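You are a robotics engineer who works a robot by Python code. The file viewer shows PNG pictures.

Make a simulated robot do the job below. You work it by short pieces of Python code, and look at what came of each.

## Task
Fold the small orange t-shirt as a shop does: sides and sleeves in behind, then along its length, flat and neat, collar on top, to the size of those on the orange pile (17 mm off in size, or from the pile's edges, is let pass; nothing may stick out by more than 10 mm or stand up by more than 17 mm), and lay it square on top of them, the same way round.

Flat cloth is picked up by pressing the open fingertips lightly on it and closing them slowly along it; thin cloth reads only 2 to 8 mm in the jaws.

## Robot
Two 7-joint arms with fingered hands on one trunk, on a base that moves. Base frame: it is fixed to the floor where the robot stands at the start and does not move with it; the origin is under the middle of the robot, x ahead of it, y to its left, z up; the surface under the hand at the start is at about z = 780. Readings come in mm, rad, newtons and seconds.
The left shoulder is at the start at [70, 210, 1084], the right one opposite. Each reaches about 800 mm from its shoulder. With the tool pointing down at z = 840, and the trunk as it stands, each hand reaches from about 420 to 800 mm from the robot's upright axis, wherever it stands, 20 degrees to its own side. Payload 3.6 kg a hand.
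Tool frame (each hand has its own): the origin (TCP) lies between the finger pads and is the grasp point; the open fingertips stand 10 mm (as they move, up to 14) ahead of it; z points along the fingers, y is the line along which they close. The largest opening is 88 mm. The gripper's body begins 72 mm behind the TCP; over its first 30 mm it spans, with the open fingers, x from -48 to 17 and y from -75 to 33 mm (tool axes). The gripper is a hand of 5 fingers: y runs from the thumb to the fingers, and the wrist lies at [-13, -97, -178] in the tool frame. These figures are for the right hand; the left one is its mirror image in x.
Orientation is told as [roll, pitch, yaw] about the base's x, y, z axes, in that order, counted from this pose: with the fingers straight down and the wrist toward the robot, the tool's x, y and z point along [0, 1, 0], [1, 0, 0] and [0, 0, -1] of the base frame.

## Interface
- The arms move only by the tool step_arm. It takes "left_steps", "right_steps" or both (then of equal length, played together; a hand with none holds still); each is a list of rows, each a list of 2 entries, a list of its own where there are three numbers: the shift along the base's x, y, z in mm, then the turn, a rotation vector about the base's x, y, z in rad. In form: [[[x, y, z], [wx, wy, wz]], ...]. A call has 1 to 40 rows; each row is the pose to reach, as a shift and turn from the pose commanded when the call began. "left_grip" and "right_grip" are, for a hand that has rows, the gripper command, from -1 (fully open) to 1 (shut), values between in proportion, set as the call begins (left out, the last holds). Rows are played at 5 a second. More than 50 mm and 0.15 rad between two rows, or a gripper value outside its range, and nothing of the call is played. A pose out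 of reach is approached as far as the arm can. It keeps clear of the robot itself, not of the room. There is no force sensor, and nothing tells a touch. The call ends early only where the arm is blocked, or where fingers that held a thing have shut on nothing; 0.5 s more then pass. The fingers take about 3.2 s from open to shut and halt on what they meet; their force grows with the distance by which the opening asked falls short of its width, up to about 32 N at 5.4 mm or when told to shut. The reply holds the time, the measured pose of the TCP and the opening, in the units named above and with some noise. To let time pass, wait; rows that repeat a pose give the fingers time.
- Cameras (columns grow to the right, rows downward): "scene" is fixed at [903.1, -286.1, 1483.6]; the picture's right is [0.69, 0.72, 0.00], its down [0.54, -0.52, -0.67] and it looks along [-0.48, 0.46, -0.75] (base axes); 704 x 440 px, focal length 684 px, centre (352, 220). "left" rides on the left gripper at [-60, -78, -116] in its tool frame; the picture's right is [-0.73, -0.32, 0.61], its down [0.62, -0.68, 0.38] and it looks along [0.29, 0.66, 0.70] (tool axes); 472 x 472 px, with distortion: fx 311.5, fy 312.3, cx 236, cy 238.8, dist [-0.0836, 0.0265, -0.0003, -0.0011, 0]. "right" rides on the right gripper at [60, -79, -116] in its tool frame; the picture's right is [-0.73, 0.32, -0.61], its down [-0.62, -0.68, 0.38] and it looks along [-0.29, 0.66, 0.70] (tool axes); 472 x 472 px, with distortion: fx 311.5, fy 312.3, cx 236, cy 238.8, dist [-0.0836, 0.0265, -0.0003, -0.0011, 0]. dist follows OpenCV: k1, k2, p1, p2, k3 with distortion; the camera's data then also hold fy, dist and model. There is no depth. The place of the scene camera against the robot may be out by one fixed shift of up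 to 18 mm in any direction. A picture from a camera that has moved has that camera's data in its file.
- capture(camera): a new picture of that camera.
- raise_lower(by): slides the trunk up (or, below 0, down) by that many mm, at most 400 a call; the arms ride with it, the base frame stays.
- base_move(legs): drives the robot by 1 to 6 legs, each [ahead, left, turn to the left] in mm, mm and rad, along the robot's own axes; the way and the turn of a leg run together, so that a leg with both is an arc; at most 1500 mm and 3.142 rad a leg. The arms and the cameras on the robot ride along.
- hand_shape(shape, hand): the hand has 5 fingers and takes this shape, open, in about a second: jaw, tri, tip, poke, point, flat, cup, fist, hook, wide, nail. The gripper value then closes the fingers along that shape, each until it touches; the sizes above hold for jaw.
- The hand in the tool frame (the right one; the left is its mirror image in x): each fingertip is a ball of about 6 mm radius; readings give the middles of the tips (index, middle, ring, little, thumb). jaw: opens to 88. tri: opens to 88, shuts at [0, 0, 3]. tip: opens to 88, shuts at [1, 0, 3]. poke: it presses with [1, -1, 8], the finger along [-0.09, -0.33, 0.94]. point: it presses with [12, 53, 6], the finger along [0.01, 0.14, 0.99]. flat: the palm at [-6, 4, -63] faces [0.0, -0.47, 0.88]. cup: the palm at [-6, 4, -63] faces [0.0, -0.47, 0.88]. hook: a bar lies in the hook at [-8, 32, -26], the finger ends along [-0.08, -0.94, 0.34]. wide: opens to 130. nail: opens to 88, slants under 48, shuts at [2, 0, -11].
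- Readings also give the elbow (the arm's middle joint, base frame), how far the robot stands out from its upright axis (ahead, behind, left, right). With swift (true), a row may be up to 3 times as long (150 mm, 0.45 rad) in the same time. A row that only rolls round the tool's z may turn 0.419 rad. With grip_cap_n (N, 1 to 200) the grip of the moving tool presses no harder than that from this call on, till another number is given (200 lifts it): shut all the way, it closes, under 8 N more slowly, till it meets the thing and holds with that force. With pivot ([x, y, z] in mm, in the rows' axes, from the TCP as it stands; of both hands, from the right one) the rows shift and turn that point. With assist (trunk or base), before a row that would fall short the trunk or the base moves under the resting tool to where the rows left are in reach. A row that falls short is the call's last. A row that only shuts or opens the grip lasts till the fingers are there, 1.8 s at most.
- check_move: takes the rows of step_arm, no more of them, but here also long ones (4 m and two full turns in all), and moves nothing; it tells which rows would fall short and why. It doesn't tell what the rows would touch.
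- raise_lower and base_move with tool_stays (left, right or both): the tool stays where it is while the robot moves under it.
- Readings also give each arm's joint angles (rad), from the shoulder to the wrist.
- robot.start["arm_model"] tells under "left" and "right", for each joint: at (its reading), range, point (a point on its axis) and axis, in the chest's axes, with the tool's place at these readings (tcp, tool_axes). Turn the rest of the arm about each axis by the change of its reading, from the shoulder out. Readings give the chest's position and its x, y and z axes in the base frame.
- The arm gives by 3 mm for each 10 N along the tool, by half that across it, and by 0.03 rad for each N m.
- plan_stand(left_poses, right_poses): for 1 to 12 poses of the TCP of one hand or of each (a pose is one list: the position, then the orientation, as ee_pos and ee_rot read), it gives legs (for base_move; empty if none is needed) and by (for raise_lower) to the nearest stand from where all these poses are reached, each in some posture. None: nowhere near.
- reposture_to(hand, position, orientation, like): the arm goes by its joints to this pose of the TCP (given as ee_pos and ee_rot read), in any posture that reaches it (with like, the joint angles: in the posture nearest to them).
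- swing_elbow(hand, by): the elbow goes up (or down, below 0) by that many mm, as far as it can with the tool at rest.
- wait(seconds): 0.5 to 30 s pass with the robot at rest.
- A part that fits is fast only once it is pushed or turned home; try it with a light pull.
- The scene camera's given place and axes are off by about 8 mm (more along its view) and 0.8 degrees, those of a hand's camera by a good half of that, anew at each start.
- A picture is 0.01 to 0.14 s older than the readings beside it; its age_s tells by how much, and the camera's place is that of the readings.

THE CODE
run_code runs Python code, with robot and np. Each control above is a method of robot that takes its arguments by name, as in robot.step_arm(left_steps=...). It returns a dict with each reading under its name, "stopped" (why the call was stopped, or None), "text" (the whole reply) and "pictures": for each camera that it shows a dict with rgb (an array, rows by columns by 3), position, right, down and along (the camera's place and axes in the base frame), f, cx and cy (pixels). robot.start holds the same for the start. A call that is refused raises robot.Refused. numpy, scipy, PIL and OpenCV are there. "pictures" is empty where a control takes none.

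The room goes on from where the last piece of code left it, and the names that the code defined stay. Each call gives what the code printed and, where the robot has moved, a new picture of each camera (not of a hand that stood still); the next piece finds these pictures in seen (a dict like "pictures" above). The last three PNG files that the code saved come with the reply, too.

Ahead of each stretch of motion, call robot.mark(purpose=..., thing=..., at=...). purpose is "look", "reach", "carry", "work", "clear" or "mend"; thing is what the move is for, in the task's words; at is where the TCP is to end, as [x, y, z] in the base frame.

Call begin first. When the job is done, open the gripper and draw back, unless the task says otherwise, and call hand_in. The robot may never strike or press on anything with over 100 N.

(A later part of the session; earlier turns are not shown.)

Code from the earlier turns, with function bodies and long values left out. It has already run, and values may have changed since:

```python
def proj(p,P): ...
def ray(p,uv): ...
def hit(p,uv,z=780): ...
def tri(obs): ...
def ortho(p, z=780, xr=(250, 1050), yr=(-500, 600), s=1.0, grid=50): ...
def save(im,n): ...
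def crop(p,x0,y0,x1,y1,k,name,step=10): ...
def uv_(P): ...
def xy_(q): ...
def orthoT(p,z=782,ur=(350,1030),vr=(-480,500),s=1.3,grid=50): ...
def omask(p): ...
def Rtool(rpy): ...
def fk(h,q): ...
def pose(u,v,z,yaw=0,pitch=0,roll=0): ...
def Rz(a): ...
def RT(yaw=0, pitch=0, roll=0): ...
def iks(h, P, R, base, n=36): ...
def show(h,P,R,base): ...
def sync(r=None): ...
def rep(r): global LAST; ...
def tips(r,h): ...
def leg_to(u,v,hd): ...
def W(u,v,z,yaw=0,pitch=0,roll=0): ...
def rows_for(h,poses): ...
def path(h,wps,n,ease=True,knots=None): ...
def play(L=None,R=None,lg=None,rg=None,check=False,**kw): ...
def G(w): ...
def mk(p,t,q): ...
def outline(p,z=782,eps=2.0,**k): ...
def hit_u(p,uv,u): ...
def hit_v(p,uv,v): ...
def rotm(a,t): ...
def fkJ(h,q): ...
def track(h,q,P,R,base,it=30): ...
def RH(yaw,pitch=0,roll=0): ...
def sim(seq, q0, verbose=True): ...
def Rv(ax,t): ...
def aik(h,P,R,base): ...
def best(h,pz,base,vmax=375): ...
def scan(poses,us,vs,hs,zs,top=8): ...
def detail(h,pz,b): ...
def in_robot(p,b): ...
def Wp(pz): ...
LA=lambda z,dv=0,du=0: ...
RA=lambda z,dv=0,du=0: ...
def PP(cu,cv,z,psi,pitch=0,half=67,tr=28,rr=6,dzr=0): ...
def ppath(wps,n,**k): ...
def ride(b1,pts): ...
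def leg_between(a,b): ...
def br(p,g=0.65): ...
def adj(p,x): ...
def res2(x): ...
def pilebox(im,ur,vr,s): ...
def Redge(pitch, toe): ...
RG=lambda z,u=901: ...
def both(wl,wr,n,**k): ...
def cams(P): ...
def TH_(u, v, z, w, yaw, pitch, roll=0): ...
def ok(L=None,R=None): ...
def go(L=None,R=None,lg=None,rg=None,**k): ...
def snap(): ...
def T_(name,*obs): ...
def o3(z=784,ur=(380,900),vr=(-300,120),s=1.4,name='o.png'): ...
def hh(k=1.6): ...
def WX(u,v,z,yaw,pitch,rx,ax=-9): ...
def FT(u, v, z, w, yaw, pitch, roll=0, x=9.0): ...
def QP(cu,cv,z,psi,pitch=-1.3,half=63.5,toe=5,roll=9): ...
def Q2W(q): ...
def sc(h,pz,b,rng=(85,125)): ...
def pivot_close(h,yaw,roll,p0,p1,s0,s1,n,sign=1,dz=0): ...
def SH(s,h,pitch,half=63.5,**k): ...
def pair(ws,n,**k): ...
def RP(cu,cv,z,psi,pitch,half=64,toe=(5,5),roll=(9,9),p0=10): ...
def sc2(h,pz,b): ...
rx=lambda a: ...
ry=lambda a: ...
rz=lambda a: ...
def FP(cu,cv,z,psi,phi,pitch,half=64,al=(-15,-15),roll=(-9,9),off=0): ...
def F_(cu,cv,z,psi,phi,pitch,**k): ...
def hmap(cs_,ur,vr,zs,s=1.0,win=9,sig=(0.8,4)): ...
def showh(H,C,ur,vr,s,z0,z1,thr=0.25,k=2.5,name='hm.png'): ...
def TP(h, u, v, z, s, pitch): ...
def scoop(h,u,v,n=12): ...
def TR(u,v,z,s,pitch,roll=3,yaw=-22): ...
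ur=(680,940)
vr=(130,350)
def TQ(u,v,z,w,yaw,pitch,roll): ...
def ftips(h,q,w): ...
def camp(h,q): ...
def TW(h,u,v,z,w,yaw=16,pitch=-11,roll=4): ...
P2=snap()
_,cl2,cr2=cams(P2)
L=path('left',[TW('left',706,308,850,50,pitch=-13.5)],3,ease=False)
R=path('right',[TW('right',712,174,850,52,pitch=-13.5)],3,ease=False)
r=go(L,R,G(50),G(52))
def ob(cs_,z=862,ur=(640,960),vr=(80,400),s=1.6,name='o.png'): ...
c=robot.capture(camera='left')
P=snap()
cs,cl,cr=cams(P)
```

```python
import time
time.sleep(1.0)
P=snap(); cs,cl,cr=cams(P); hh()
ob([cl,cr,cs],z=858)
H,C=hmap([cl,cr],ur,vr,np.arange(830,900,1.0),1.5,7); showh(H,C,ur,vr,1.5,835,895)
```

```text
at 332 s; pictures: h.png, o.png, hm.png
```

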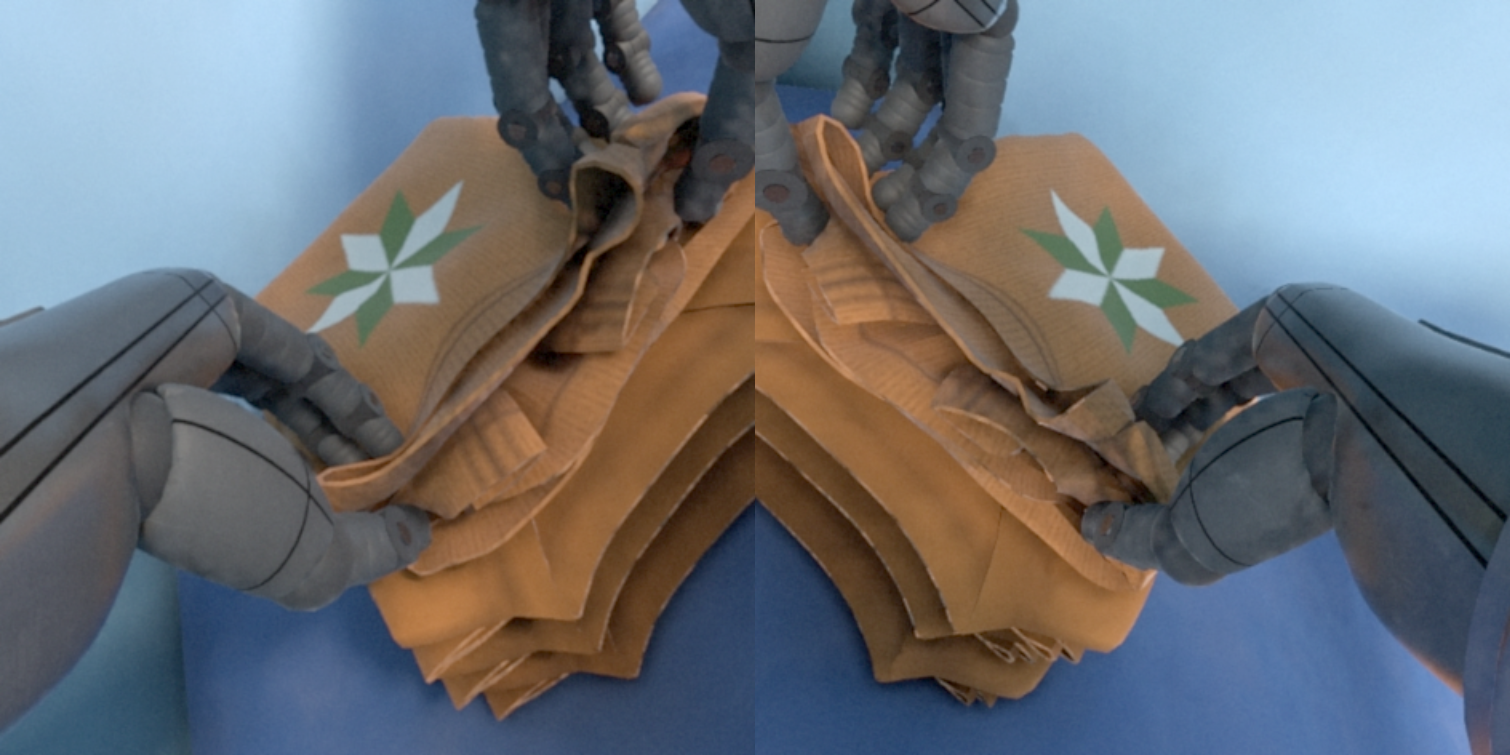

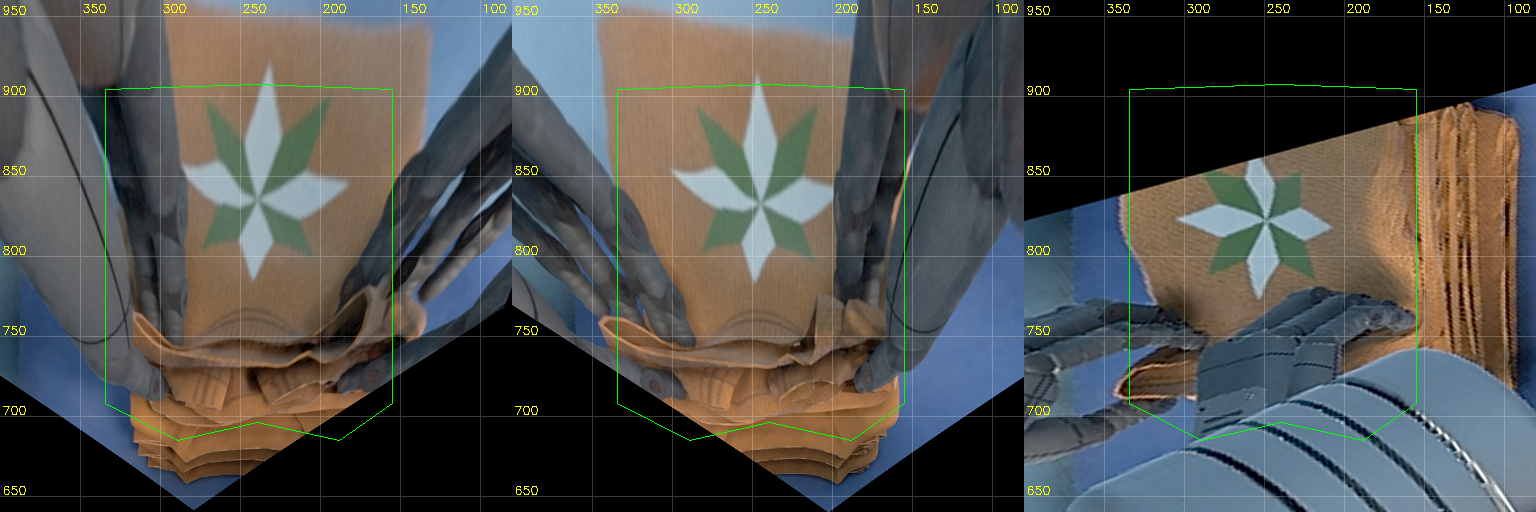

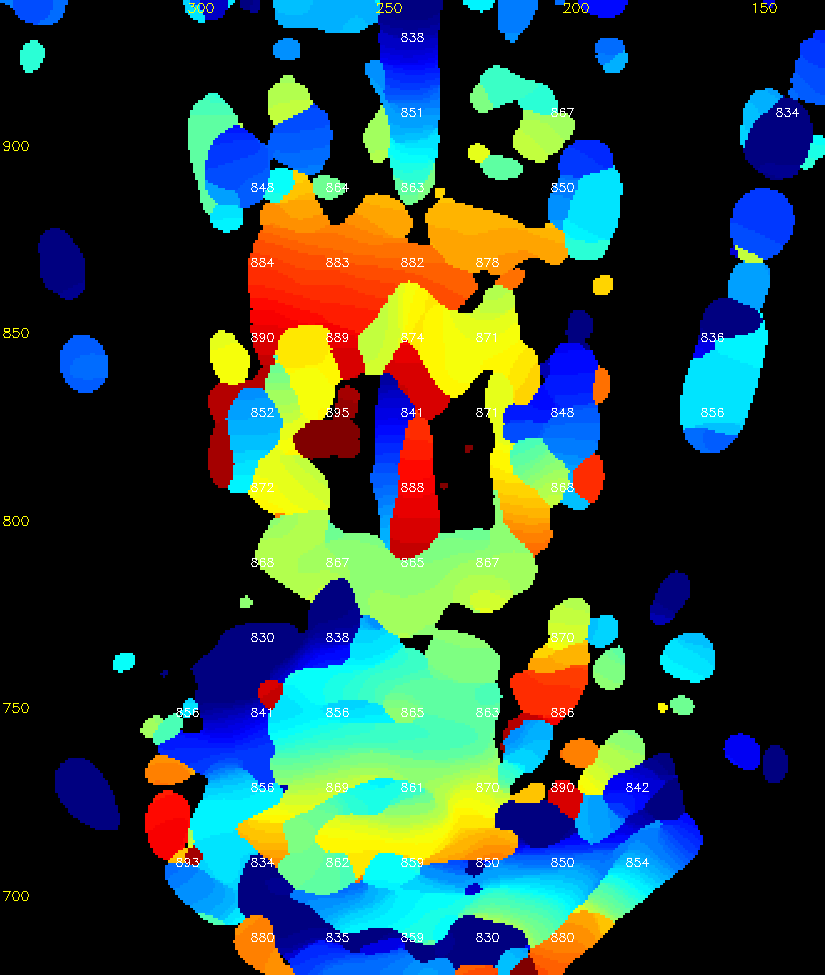

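```python
T_('L index',(cl,(241,272)),(cr,(93,139)))
T_('L thumb',(cl,(257,330)),(cr,(30,141)))
T_('R index',(cl,(352,118)),(cr,(246,252)))
T_('R thumb',(cl,(434,126)),(cr,(216,327)))
T_('L junction',(cl,(199,298)),(cr,(42,73)))
T_('R junc a',(cl,(360,103)),(cr,(222,237)))
T_('R junc b',(cl,(400,110)),(cr,(196,258)))
T_('L flap tip',(cl,(341,279)),(cr,(49,201)))
T_('R flap tip',(cl,(390,215)),(cr,(111,254)))
T_('far L',(cl,(150,200)),(cr,(202,83)))
for z in (840,848,856): print(z,uv_(hit(cl,np.array([[260,358.],[330,325],[420,198]]),z)).round(0).tolist(),uv_(hit(cr,np.array([[238,367.],[190,335],[120,272],[50,225]]),z)).round(0).tolist())
```

```text
L index [744.4 288.6 863.9] [[0.8, 0.7], [0.7, -0.7]]
L thumb [721.1 301.1 854.2] [[0.1, 0.1], [0.1, -0.1]]
R index [757.6 194.4 872.1] [[-3.2, -3.0], [-3.1, 2.9]]
R thumb [725.4 179.9 855.2] [[-0.2, -0.1], [-0.1, 0.1]]
L junction [718.4 303.  889.4] [[1.6, 1.3], [1.3, -1.4]]
R junc a [726.  207.6 892. ] [[0.2, 0.2], [0.2, -0.2]]
R junc b [707.6 208.2 890.3] [[-0.3, -0.2], [-0.2, 0.2]]
L flap tip [699.5 262.9 863.6] [[0.4, 0.3], [0.4, -0.3]]
R flap tip [703.7 232.5 863.3] [[-0.7, -0.5], [-0.6, 0.6]]
far L [845.5 301.6 890.2] [[-0.7, -0.6], [-0.6, 0.7]]
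840 [[721.0, 311.0, 840.0], [706.0, 278.0, 840.0], [717.0, 208.0, 840.0]] [[732.0, 155.0, 840.0], [724.0, 185.0, 840.0], [720.0, 229.0, 840.0], [709.0, 265.0, 840.0]]
848 [[715.0, 309.0, 848.0], [701.0, 278.0, 848.0], [710.0, 213.0, 848.0]] [[725.0, 158.0, 848.0], [717.0, 186.0, 848.0], [713.0, 228.0, 848.0], [703.0, 261.0, 848.0]]
856 [[708.0, 306.0, 856.0], [695.0, 278.0, 856.0], [704.0, 218.0, 856.0]] [[718.0, 161.0, 856.0], [711.0, 187.0, 856.0], [707.0, 226.0, 856.0], [698.0, 257.0, 856.0]]
at 332 s; pictures: none, as the robot has not moved
```

```python
mk('mend','small orange t-shirt',(707,306,858))
L=path('left',[W(707,306.5,858,-15,-10,-4)],9,ease=False)
R=path('right',[W(718,175,858,15,-10,4)],9,ease=False)
r=go(L,R,G(70),G(70))
P=snap(); cs,cl,cr=cams(P); hh()
print(tips(r,'left').round(1)); print(tips(r,'right').round(1))
ob([cl,cr,cs],z=858)
```

```text
t 334.8 stopped None
left uvz [707.7 306.3 857.3] rpy [ -4.  -10.  -14.8] open 68.9 elbow [ 307.  395. 1081.] q [1.592, 1.089, -1.813, 1.784, 1.688, -0.534, -0.117]
right uvz [718.  174.7 858. ] rpy [  3.9 -10.3  15.1] open 69.4 elbow [ 718. -119. 1146.] q [1.815, -0.03, -2.021, 1.749, 0.941, -1.412, 2.176]
base [ 307.4 -133.4] 27.18 chest z 1084.6 out [620.0, 270.0, 540.0, 270.0]
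  err left [ 0.7 -0.2 -0.7] tips [[-5.2, 40.9, 2.9], [9.3, 40.2, 2.4], [23.8, 41.2, 0.3], [36.6, 41.6, -13.2], [0.0, -40.9, 1.8]]
  err right [-0.  -0.3  0. ] tips [[5.0, 40.8, 2.4], [-9.0, 41.5, 2.9], [-22.5, 42.2, 0.5], [-35.1, 39.7, -11.1], [-0.5, -41.7, 2.0]]
[[745.7 290.6 861.9]
 [748.8 304.8 861.3]
 [753.3 318.7 862.5]
 [755.1 332.4 874.9]
 [669.  316.4 848.5]]
[[755.8 190.2 863.3]
 [760.3 177.  862. ]
 [764.3 163.9 863.6]
 [763.5 149.9 873.7]
 [678.8 163.7 848.5]]
at 335 s; pictures: scene, right, left, h.png, o.png
```

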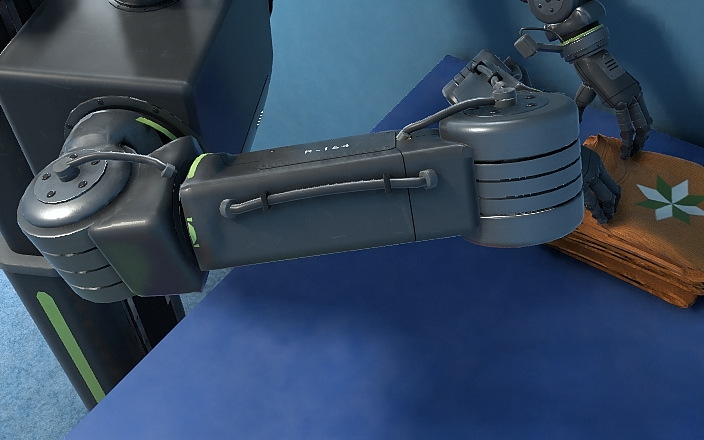

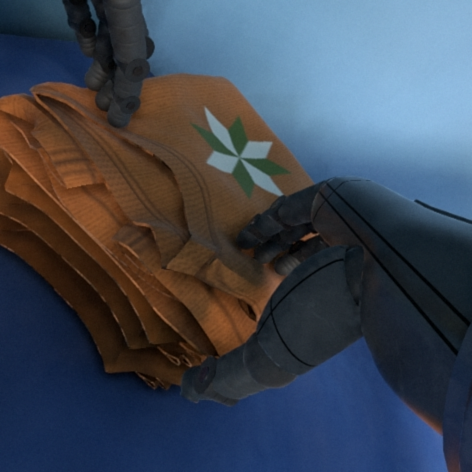

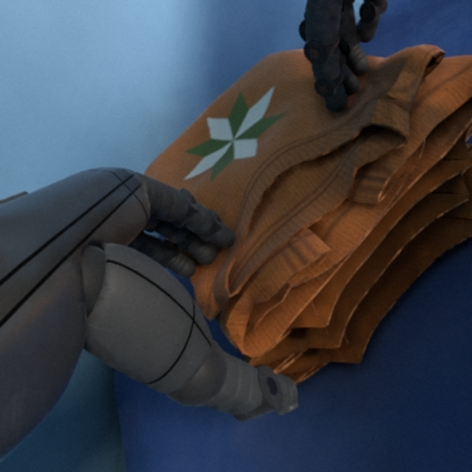

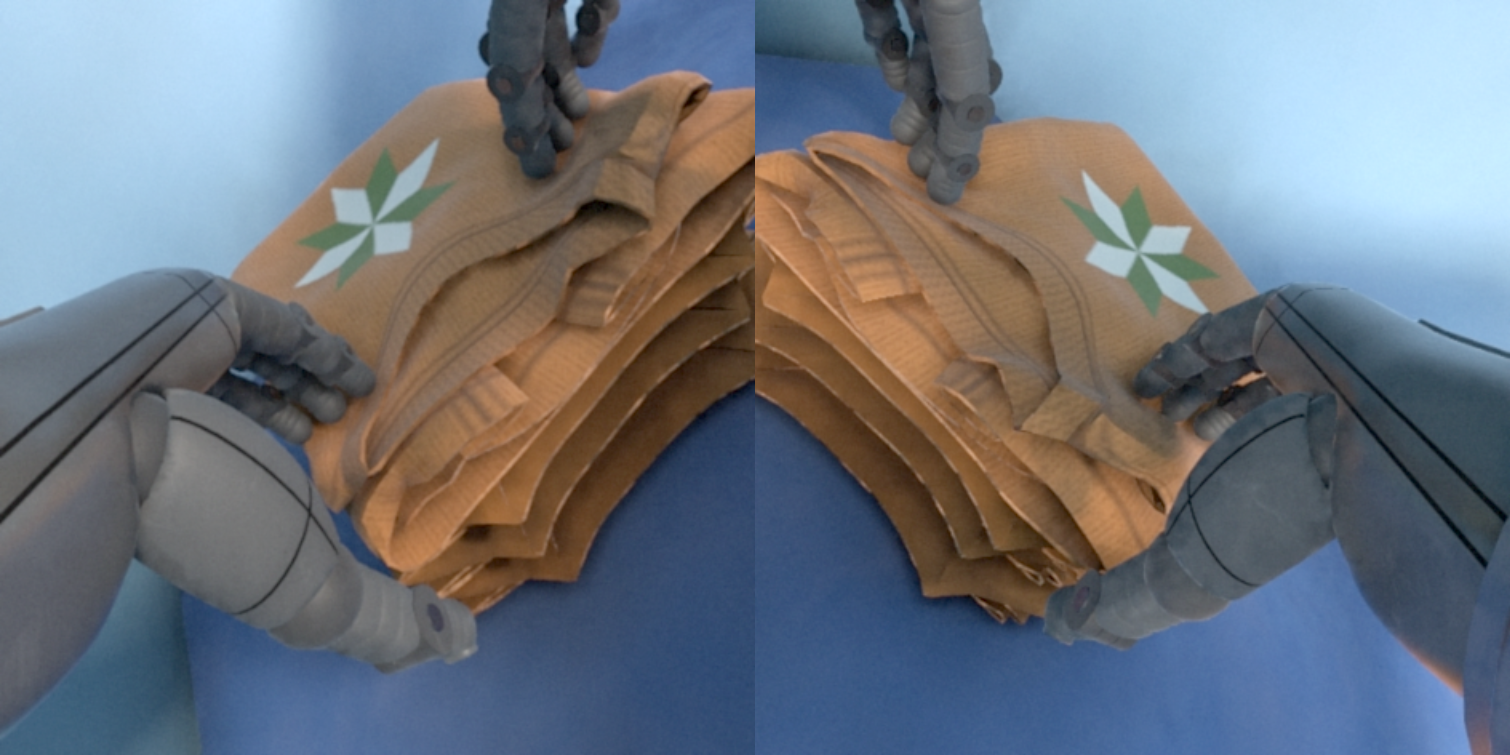

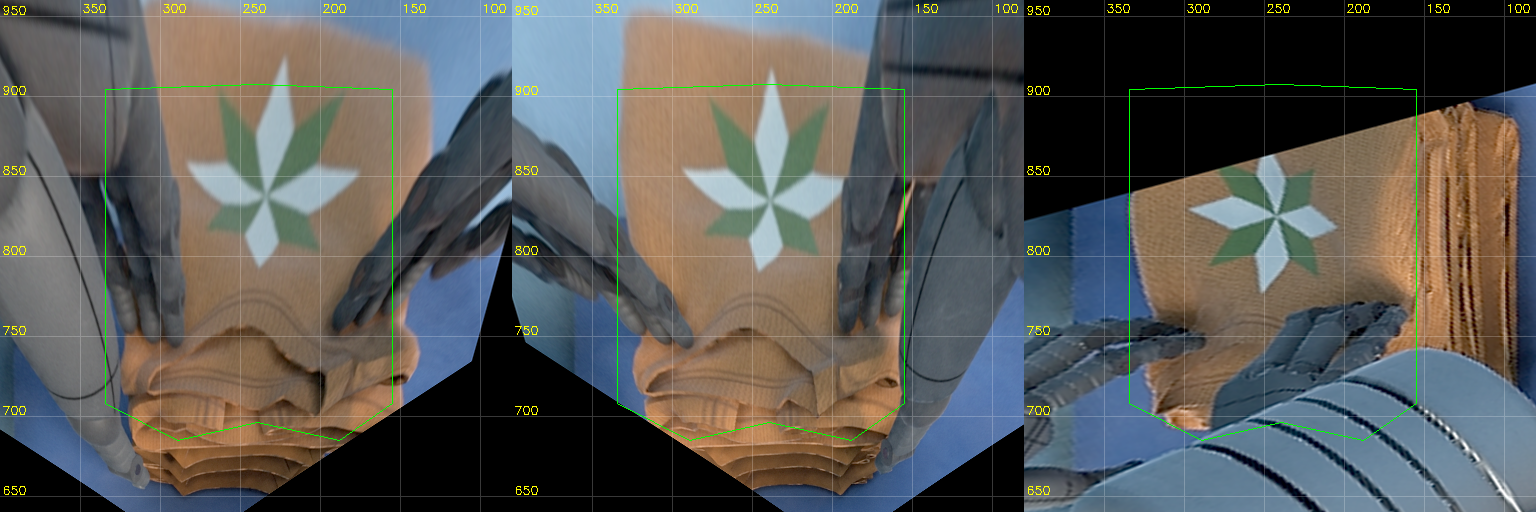

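```python
crop(br(cl),170,20,472,400,2.8,'a.png'); crop(br(cr),0,60,320,400,3.2,'b.png')
H,C=hmap([cl,cr],ur,vr,np.arange(830,900,1.0),1.5,7); showh(H,C,ur,vr,1.5,835,895)
```

```text
at 335 s; pictures: a.png, b.png, hm.png
```

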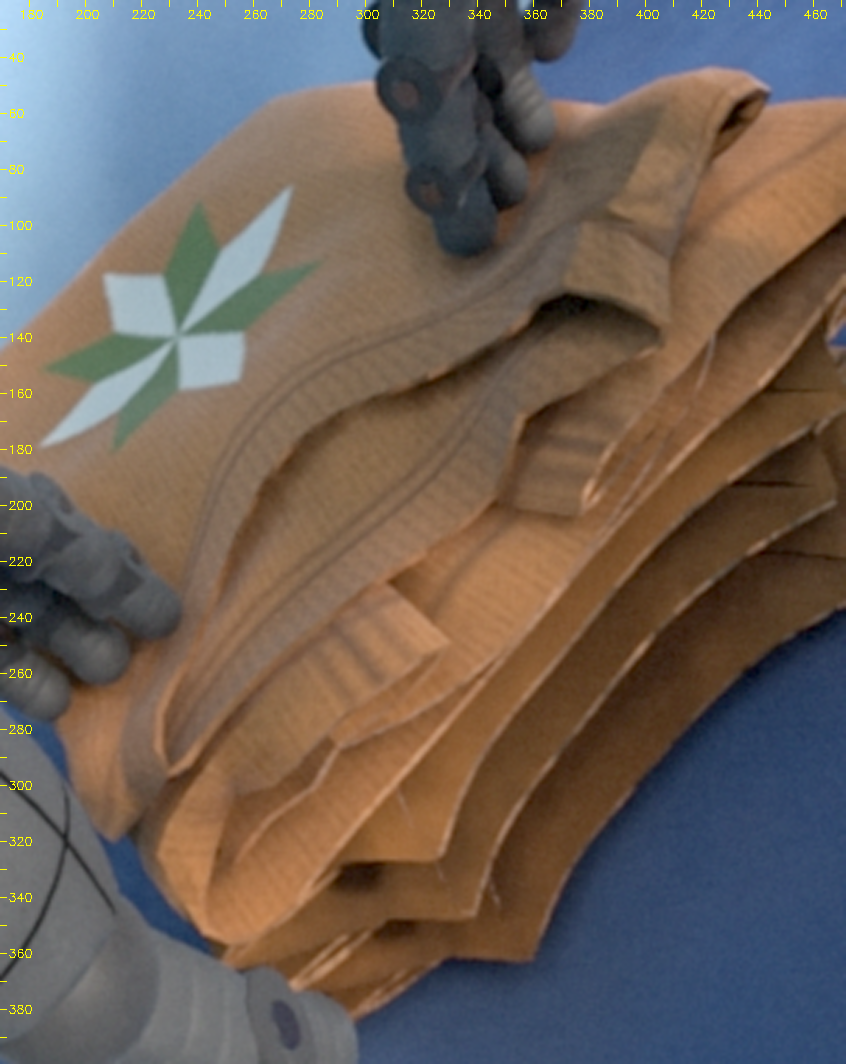

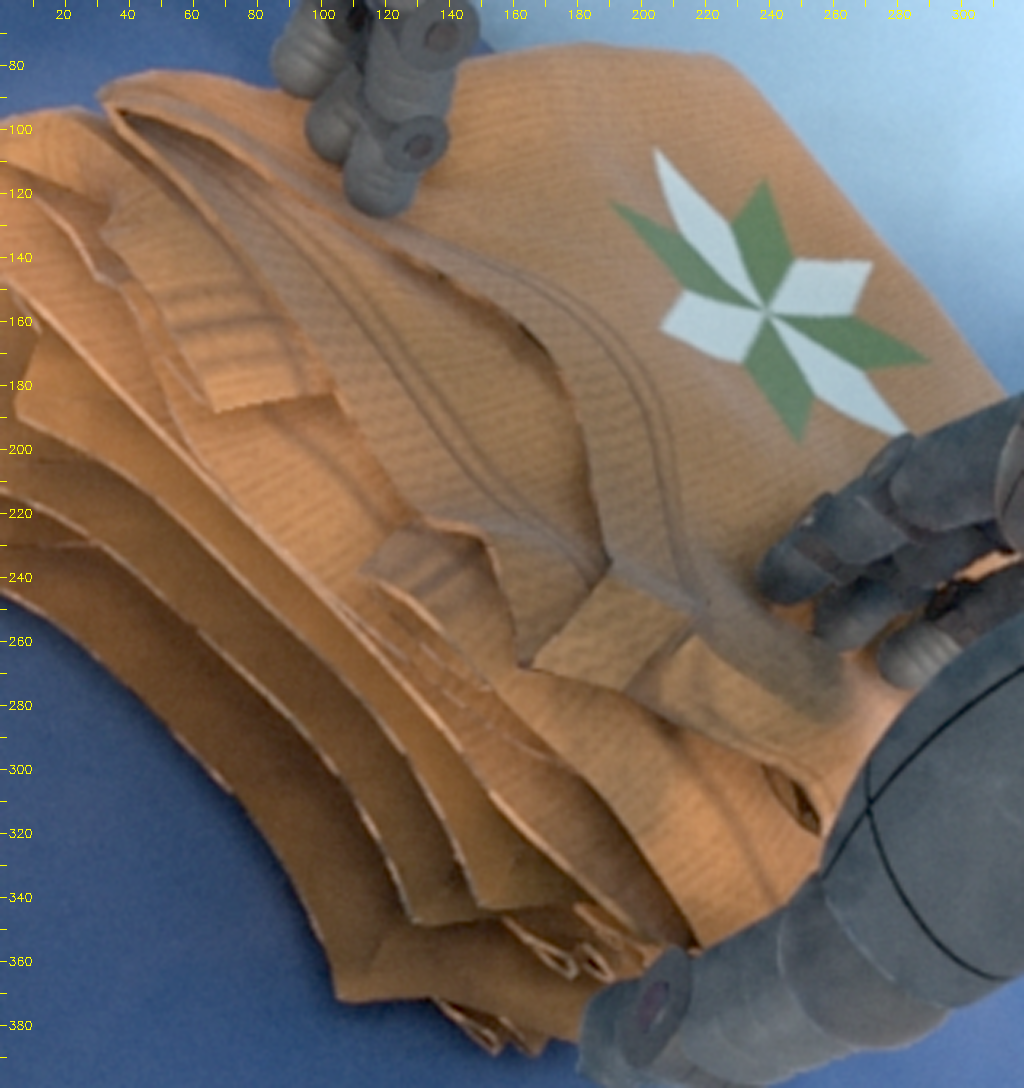

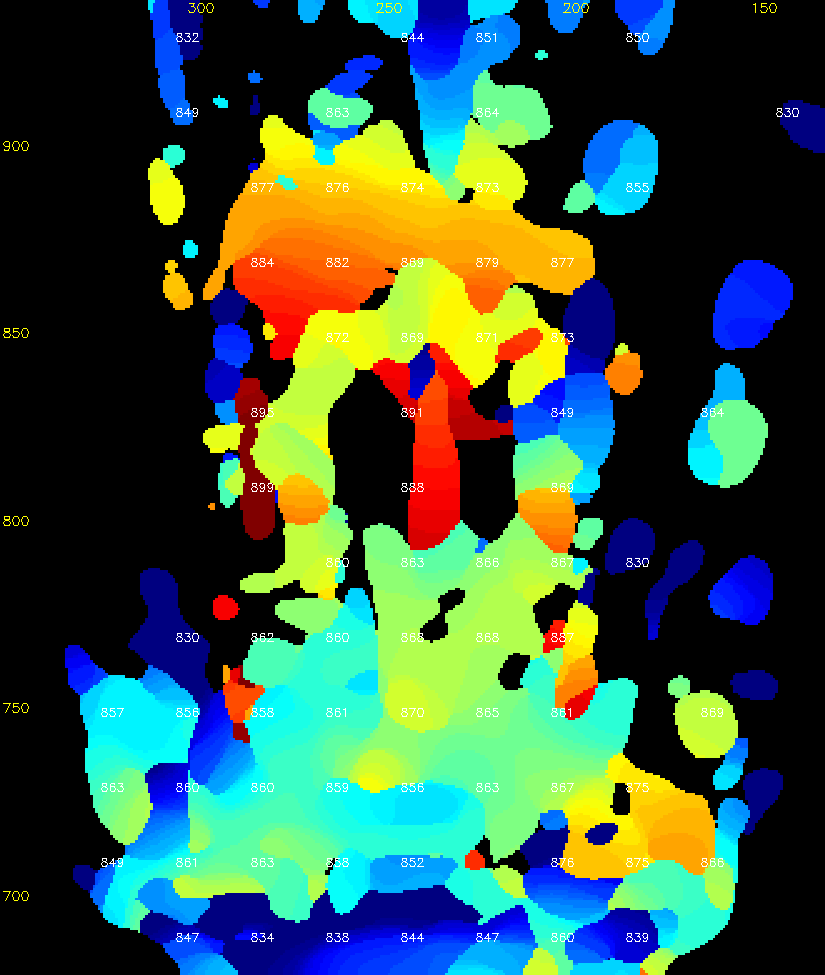

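```python
T_('star c',(cl,(233,140)),(cr,(238.5,157)))
T_('star far',(cl,(207,117.5)),(cr,(271.5,141.5)))
T_('star near',(cl,(255,155)),(cr,(205.5,162)))
T_('star R',(cl,(273,85.5)),(cr,(283,196)))
T_('star L',(cl,(184,178.5)),(cr,(204.5,105)))
T_('L junction',(cl,(229,296)),(cr,(34,94)))
T_('L flap tip',(cl,(330,249)),(cr,(67,188)))
T_('R flap tip',(cl,(377,203)),(cr,(112,239)))
T_('R tip',(cl,(406,143)),(cr,(163,268)))
T_('R junc front',(cl,(362,126)),(cr,(190,235)))
T_('R shoulder',(cl,(444,52)),(cr,(255,321)))
T_('pile L tip',(cl,(326,326)),(cr,(4,188)))
T_('far R',(cl,(268,54)),(cr,(335,205)))
for z in (840,848,856): print(z,'Lc',uv_(hit(cl,np.array([[247,357.],[272,346],[330,278],[390,200],[440,158],[211,319]]),z)).round(0).tolist(),'Rc',uv_(hit(cr,np.array([[217,356.],[200,353],[150,305],[60,195]]),z)).round(0).tolist())
for z in (868,874): print(z,'far',uv_(hit(cl,np.array([[268,54.],[220,95],[170,146]]),z)).round(0).tolist(),uv_(hit(cr,np.array([[226,77.],[270,128],[312,181]]),z)).round(0).tolist())
crop(br(cs),530,100,704,320,4.5,'c.png')
```

```text
star c [821.5 237.1 864.3] [[0.4, 0.3], [0.4, -0.4]]
star far [866.4 232.3 875.6] [[0.4, 0.4], [0.4, -0.5]]
star near [773.8 242.3 868.1] [[0.4, 0.3], [0.3, -0.4]]
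star R [809.8 193.3 874.9] [[0.9, 0.8], [0.8, -0.9]]
star L [824.1 282.6 871.5] [[-0.0, -0.0], [-0.0, 0.0]]
L junction [704.1 305.2 868.5] [[0.5, 0.4], [0.5, -0.5]]
L flap tip [690.6 261.6 858. ] [[0.0, 0.0], [0.0, -0.0]]
R flap tip [692.2 233.2 854.6] [[-0.6, -0.4], [-0.5, 0.5]]
R tip [693.5 208.6 864.6] [[-0.2, -0.2], [-0.2, 0.2]]
R junc front [710.9 211.6 873.2] [[0.4, 0.3], [0.4, -0.4]]
R shoulder [705.3 164.3 871.7] [[1.1, 0.7], [0.8, -0.9]]
pile L tip [683.4 286.4 833.1] [[-0.5, -0.4], [-0.5, 0.4]]
far R [874.6 154.3 874.1] [[-1.2, -1.3], [-1.2, 1.2]]
840 Lc [[697.0, 323.0, 840.0], [692.0, 310.0, 840.0], [694.0, 269.0, 840.0], [699.0, 223.0, 840.0], [694.0, 194.0, 840.0], [734.0, 330.0, 840.0]] Rc [[701.0, 160.0, 840.0], [695.0, 168.0, 840.0], [694.0, 201.0, 840.0], [699.0, 270.0, 840.0]]
848 Lc [[691.0, 320.0, 848.0], [686.0, 308.0, 848.0], [688.0, 270.0, 848.0], [693.0, 227.0, 848.0], [688.0, 200.0, 848.0], [725.0, 326.0, 848.0]] Rc [[695.0, 163.0, 848.0], [690.0, 170.0, 848.0], [688.0, 201.0, 848.0], [693.0, 265.0, 848.0]]
856 Lc [[685.0, 317.0, 856.0], [680.0, 306.0, 856.0], [682.0, 271.0, 856.0], [687.0, 230.0, 856.0], [682.0, 205.0, 856.0], [716.0, 323.0, 856.0]] Rc [[689.0, 165.0, 856.0], [684.0, 172.0, 856.0], [683.0, 201.0, 856.0], [687.0, 261.0, 856.0]]
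868 far [[889.0, 147.0, 868.0], [910.0, 201.0, 868.0], [917.0, 269.0, 868.0]] [[920.0, 317.0, 868.0], [910.0, 248.0, 868.0], [895.0, 182.0, 868.0]]
874 far [[870.0, 156.0, 874.0], [890.0, 206.0, 874.0], [896.0, 270.0, 874.0]] [[901.0, 310.0, 874.0], [892.0, 245.0, 874.0], [877.0, 184.0, 874.0]]
at 335 s; pictures: c.png
```

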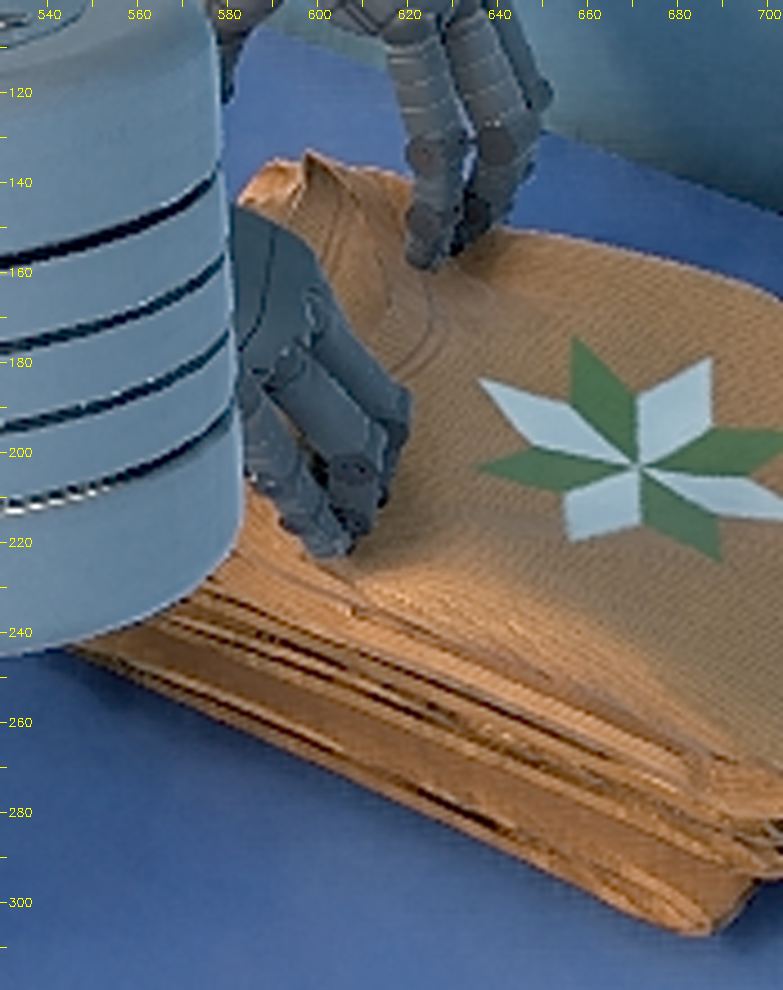

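```python
Pa=P; cla,cra,csa=cl,cr,cs
mk('mend','small orange t-shirt',(712,306.5,856))
L=path('left',[W(712,306.5,856,-15,-10,-4)],4)
R=path('right',[W(728,175,856,15,-10,4)],4)
r=go(L,R)
P=snap(); cs,cl,cr=cams(P); hh()
ob([cla,cl,csa],z=852,ur=(650,900),vr=(130,350),s=2.2); ob([cra,cr,cs],z=852,ur=(650,900),vr=(130,350),s=2.2,name='o2.png')
```

```text
t 336.1 stopped None
left uvz [711.7 306.5 856. ] rpy [ -3.9 -10.  -14.8] open 68.7 elbow [ 311.  395. 1081.] q [1.587, 1.075, -1.812, 1.766, 1.691, -0.532, -0.122]
right uvz [727.5 174.5 856.2] rpy [  3.8 -10.3  15.2] open 69.0 elbow [ 720. -122. 1144.] q [1.808, -0.016, -2.028, 1.733, 0.93, -1.393, 2.157]
base [ 307.4 -133.4] 27.18 chest z 1084.6 out [620.0, 270.0, 540.0, 270.0]
  err left [-0.3  0.   0. ] tips [[-5.2, 40.9, 2.9], [9.3, 40.2, 2.4], [23.8, 41.2, 0.3], [36.6, 41.6, -13.2], [0.0, -40.9, 1.8]]
  err right [-0.5 -0.5  0.2] tips [[5.0, 40.8, 2.4], [-9.3, 40.6, 2.9], [-23.1, 40.9, 0.0], [-35.1, 39.7, -11.1], [-0.5, -41.7, 2.0]]
at 336 s; pictures: scene, right, left, h.png, o.png, o2.png
```

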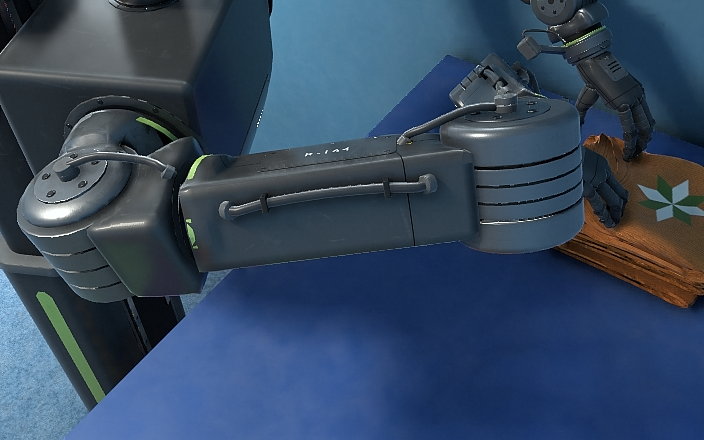

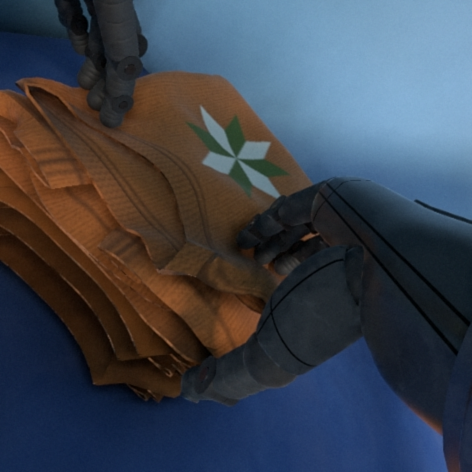

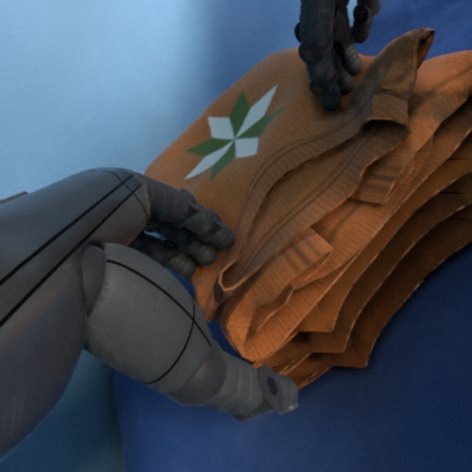

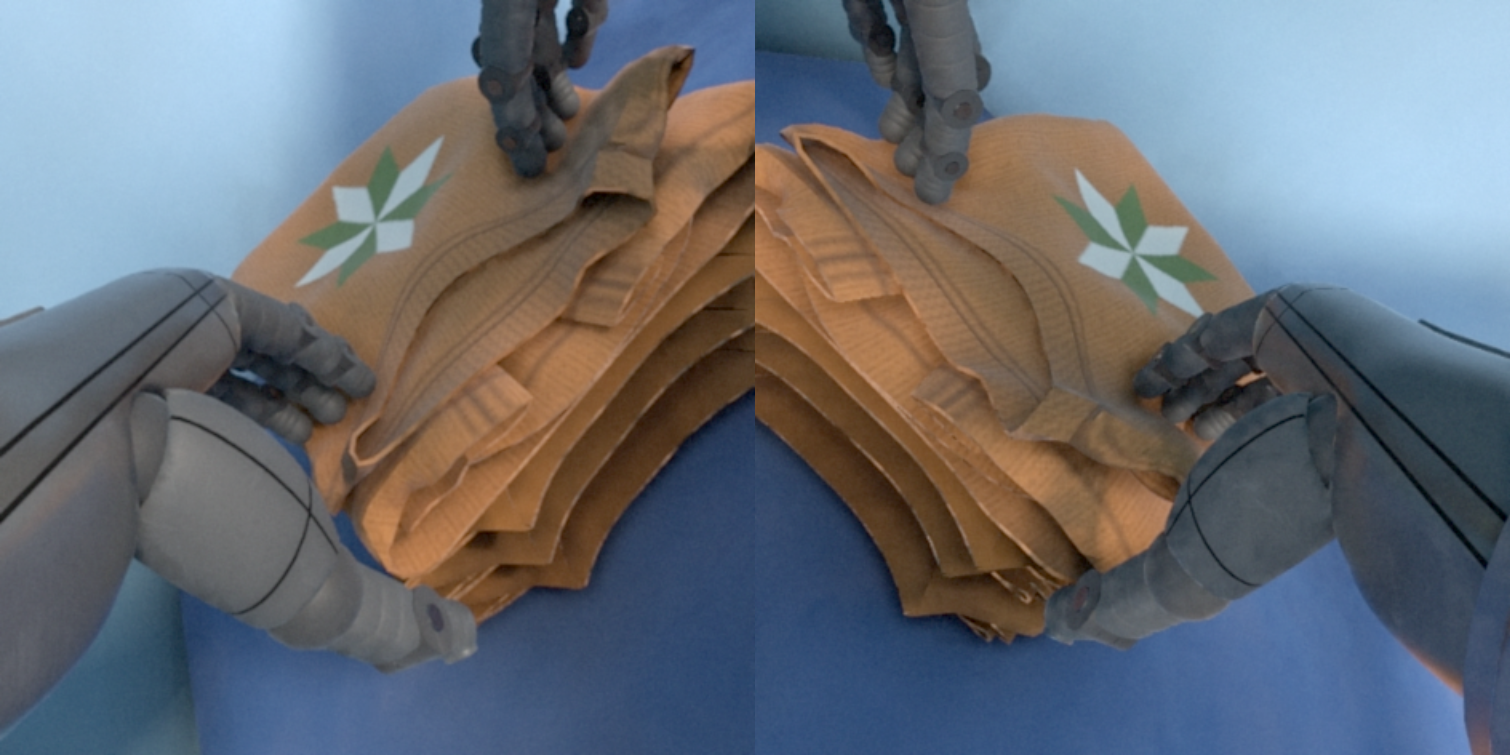

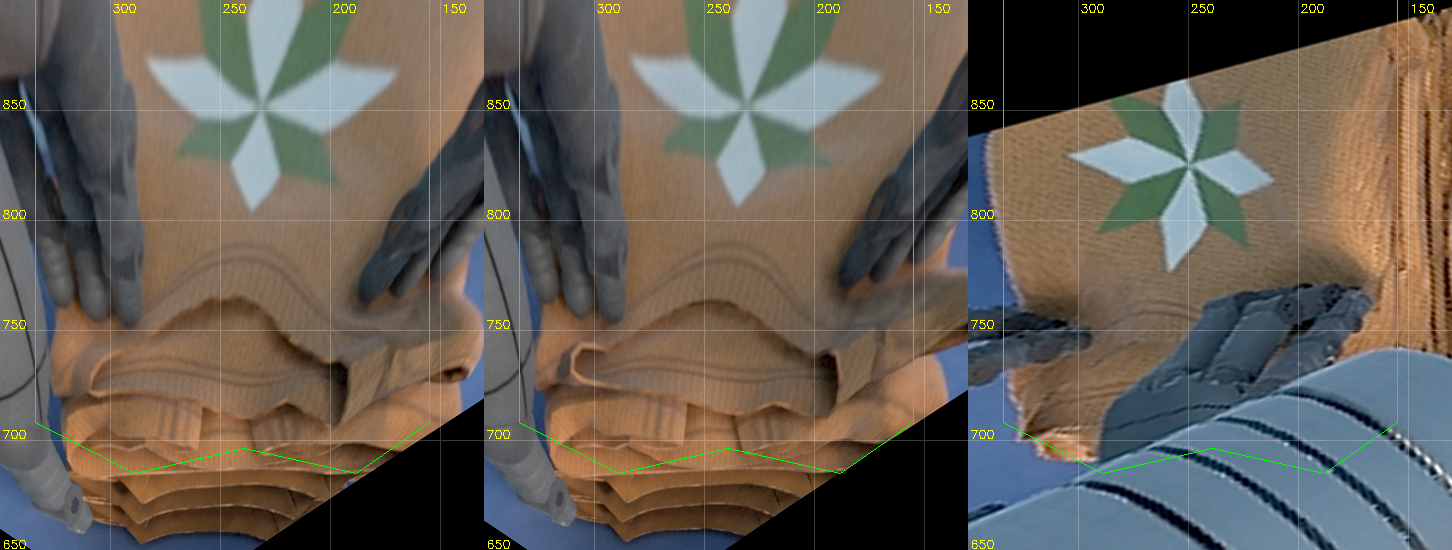

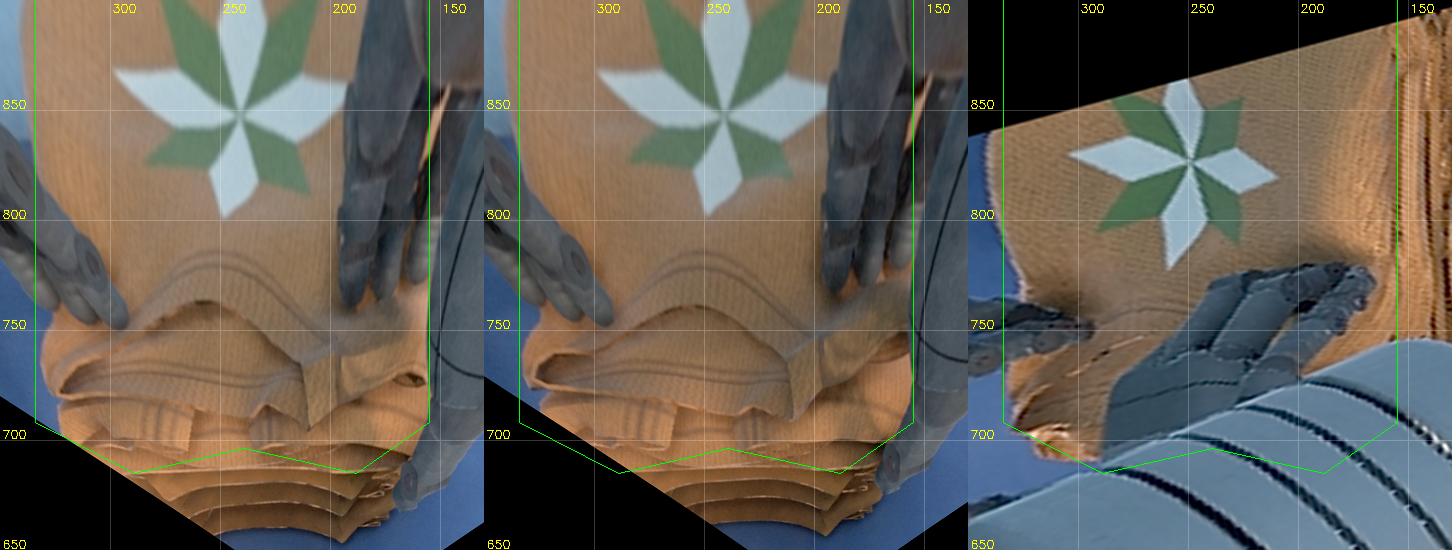

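```python
Pa=P; cla,cra,csa=cl,cr,cs
mk('work','small orange t-shirt',(697,306.5,858))
L=path('left',[W(697,306.5,858,-15,-9,-4)],5)
R=path('right',[W(709,175,858.5,15,-9,4)],5)
r=go(L,R)
P=snap(); cs,cl,cr=cams(P); hh()
ob([cla,cl,csa],z=852,ur=(650,900),vr=(130,350),s=2.2); ob([cra,cr,cs],z=852,ur=(650,900),vr=(130,350),s=2.2,name='o2.png')
```

```text
t 337.6 stopped None
left uvz [697.4 306.2 857.6] rpy [ -4.1  -9.4 -14.9] open 68.7 elbow [ 298.  396. 1082.] q [1.595, 1.117, -1.812, 1.815, 1.676, -0.55, -0.106]
right uvz [709.5 174.4 858.1] rpy [ 3.9 -9.2 15.1] open 69.5 elbow [ 718. -118. 1144.] q [1.806, -0.031, -2.002, 1.758, 0.955, -1.426, 2.175]
base [ 307.4 -133.4] 27.18 chest z 1084.6 out [610.0, 270.0, 540.0, 270.0]
  err left [ 0.4 -0.3 -0.4] tips [[-5.2, 40.9, 2.9], [9.9, 41.0, 3.5], [23.8, 41.2, 0.3], [36.6, 41.6, -13.2], [0.0, -40.9, 1.8]]
  err right [ 0.5 -0.6 -0.4] tips [[5.0, 40.8, 2.4], [-9.1, 40.7, 3.5], [-22.7, 42.5, -0.2], [-35.5, 40.8, -11.6], [-0.5, -41.7, 2.0]]
at 338 s; pictures: scene, right, left, h.png, o.png, o2.png
```

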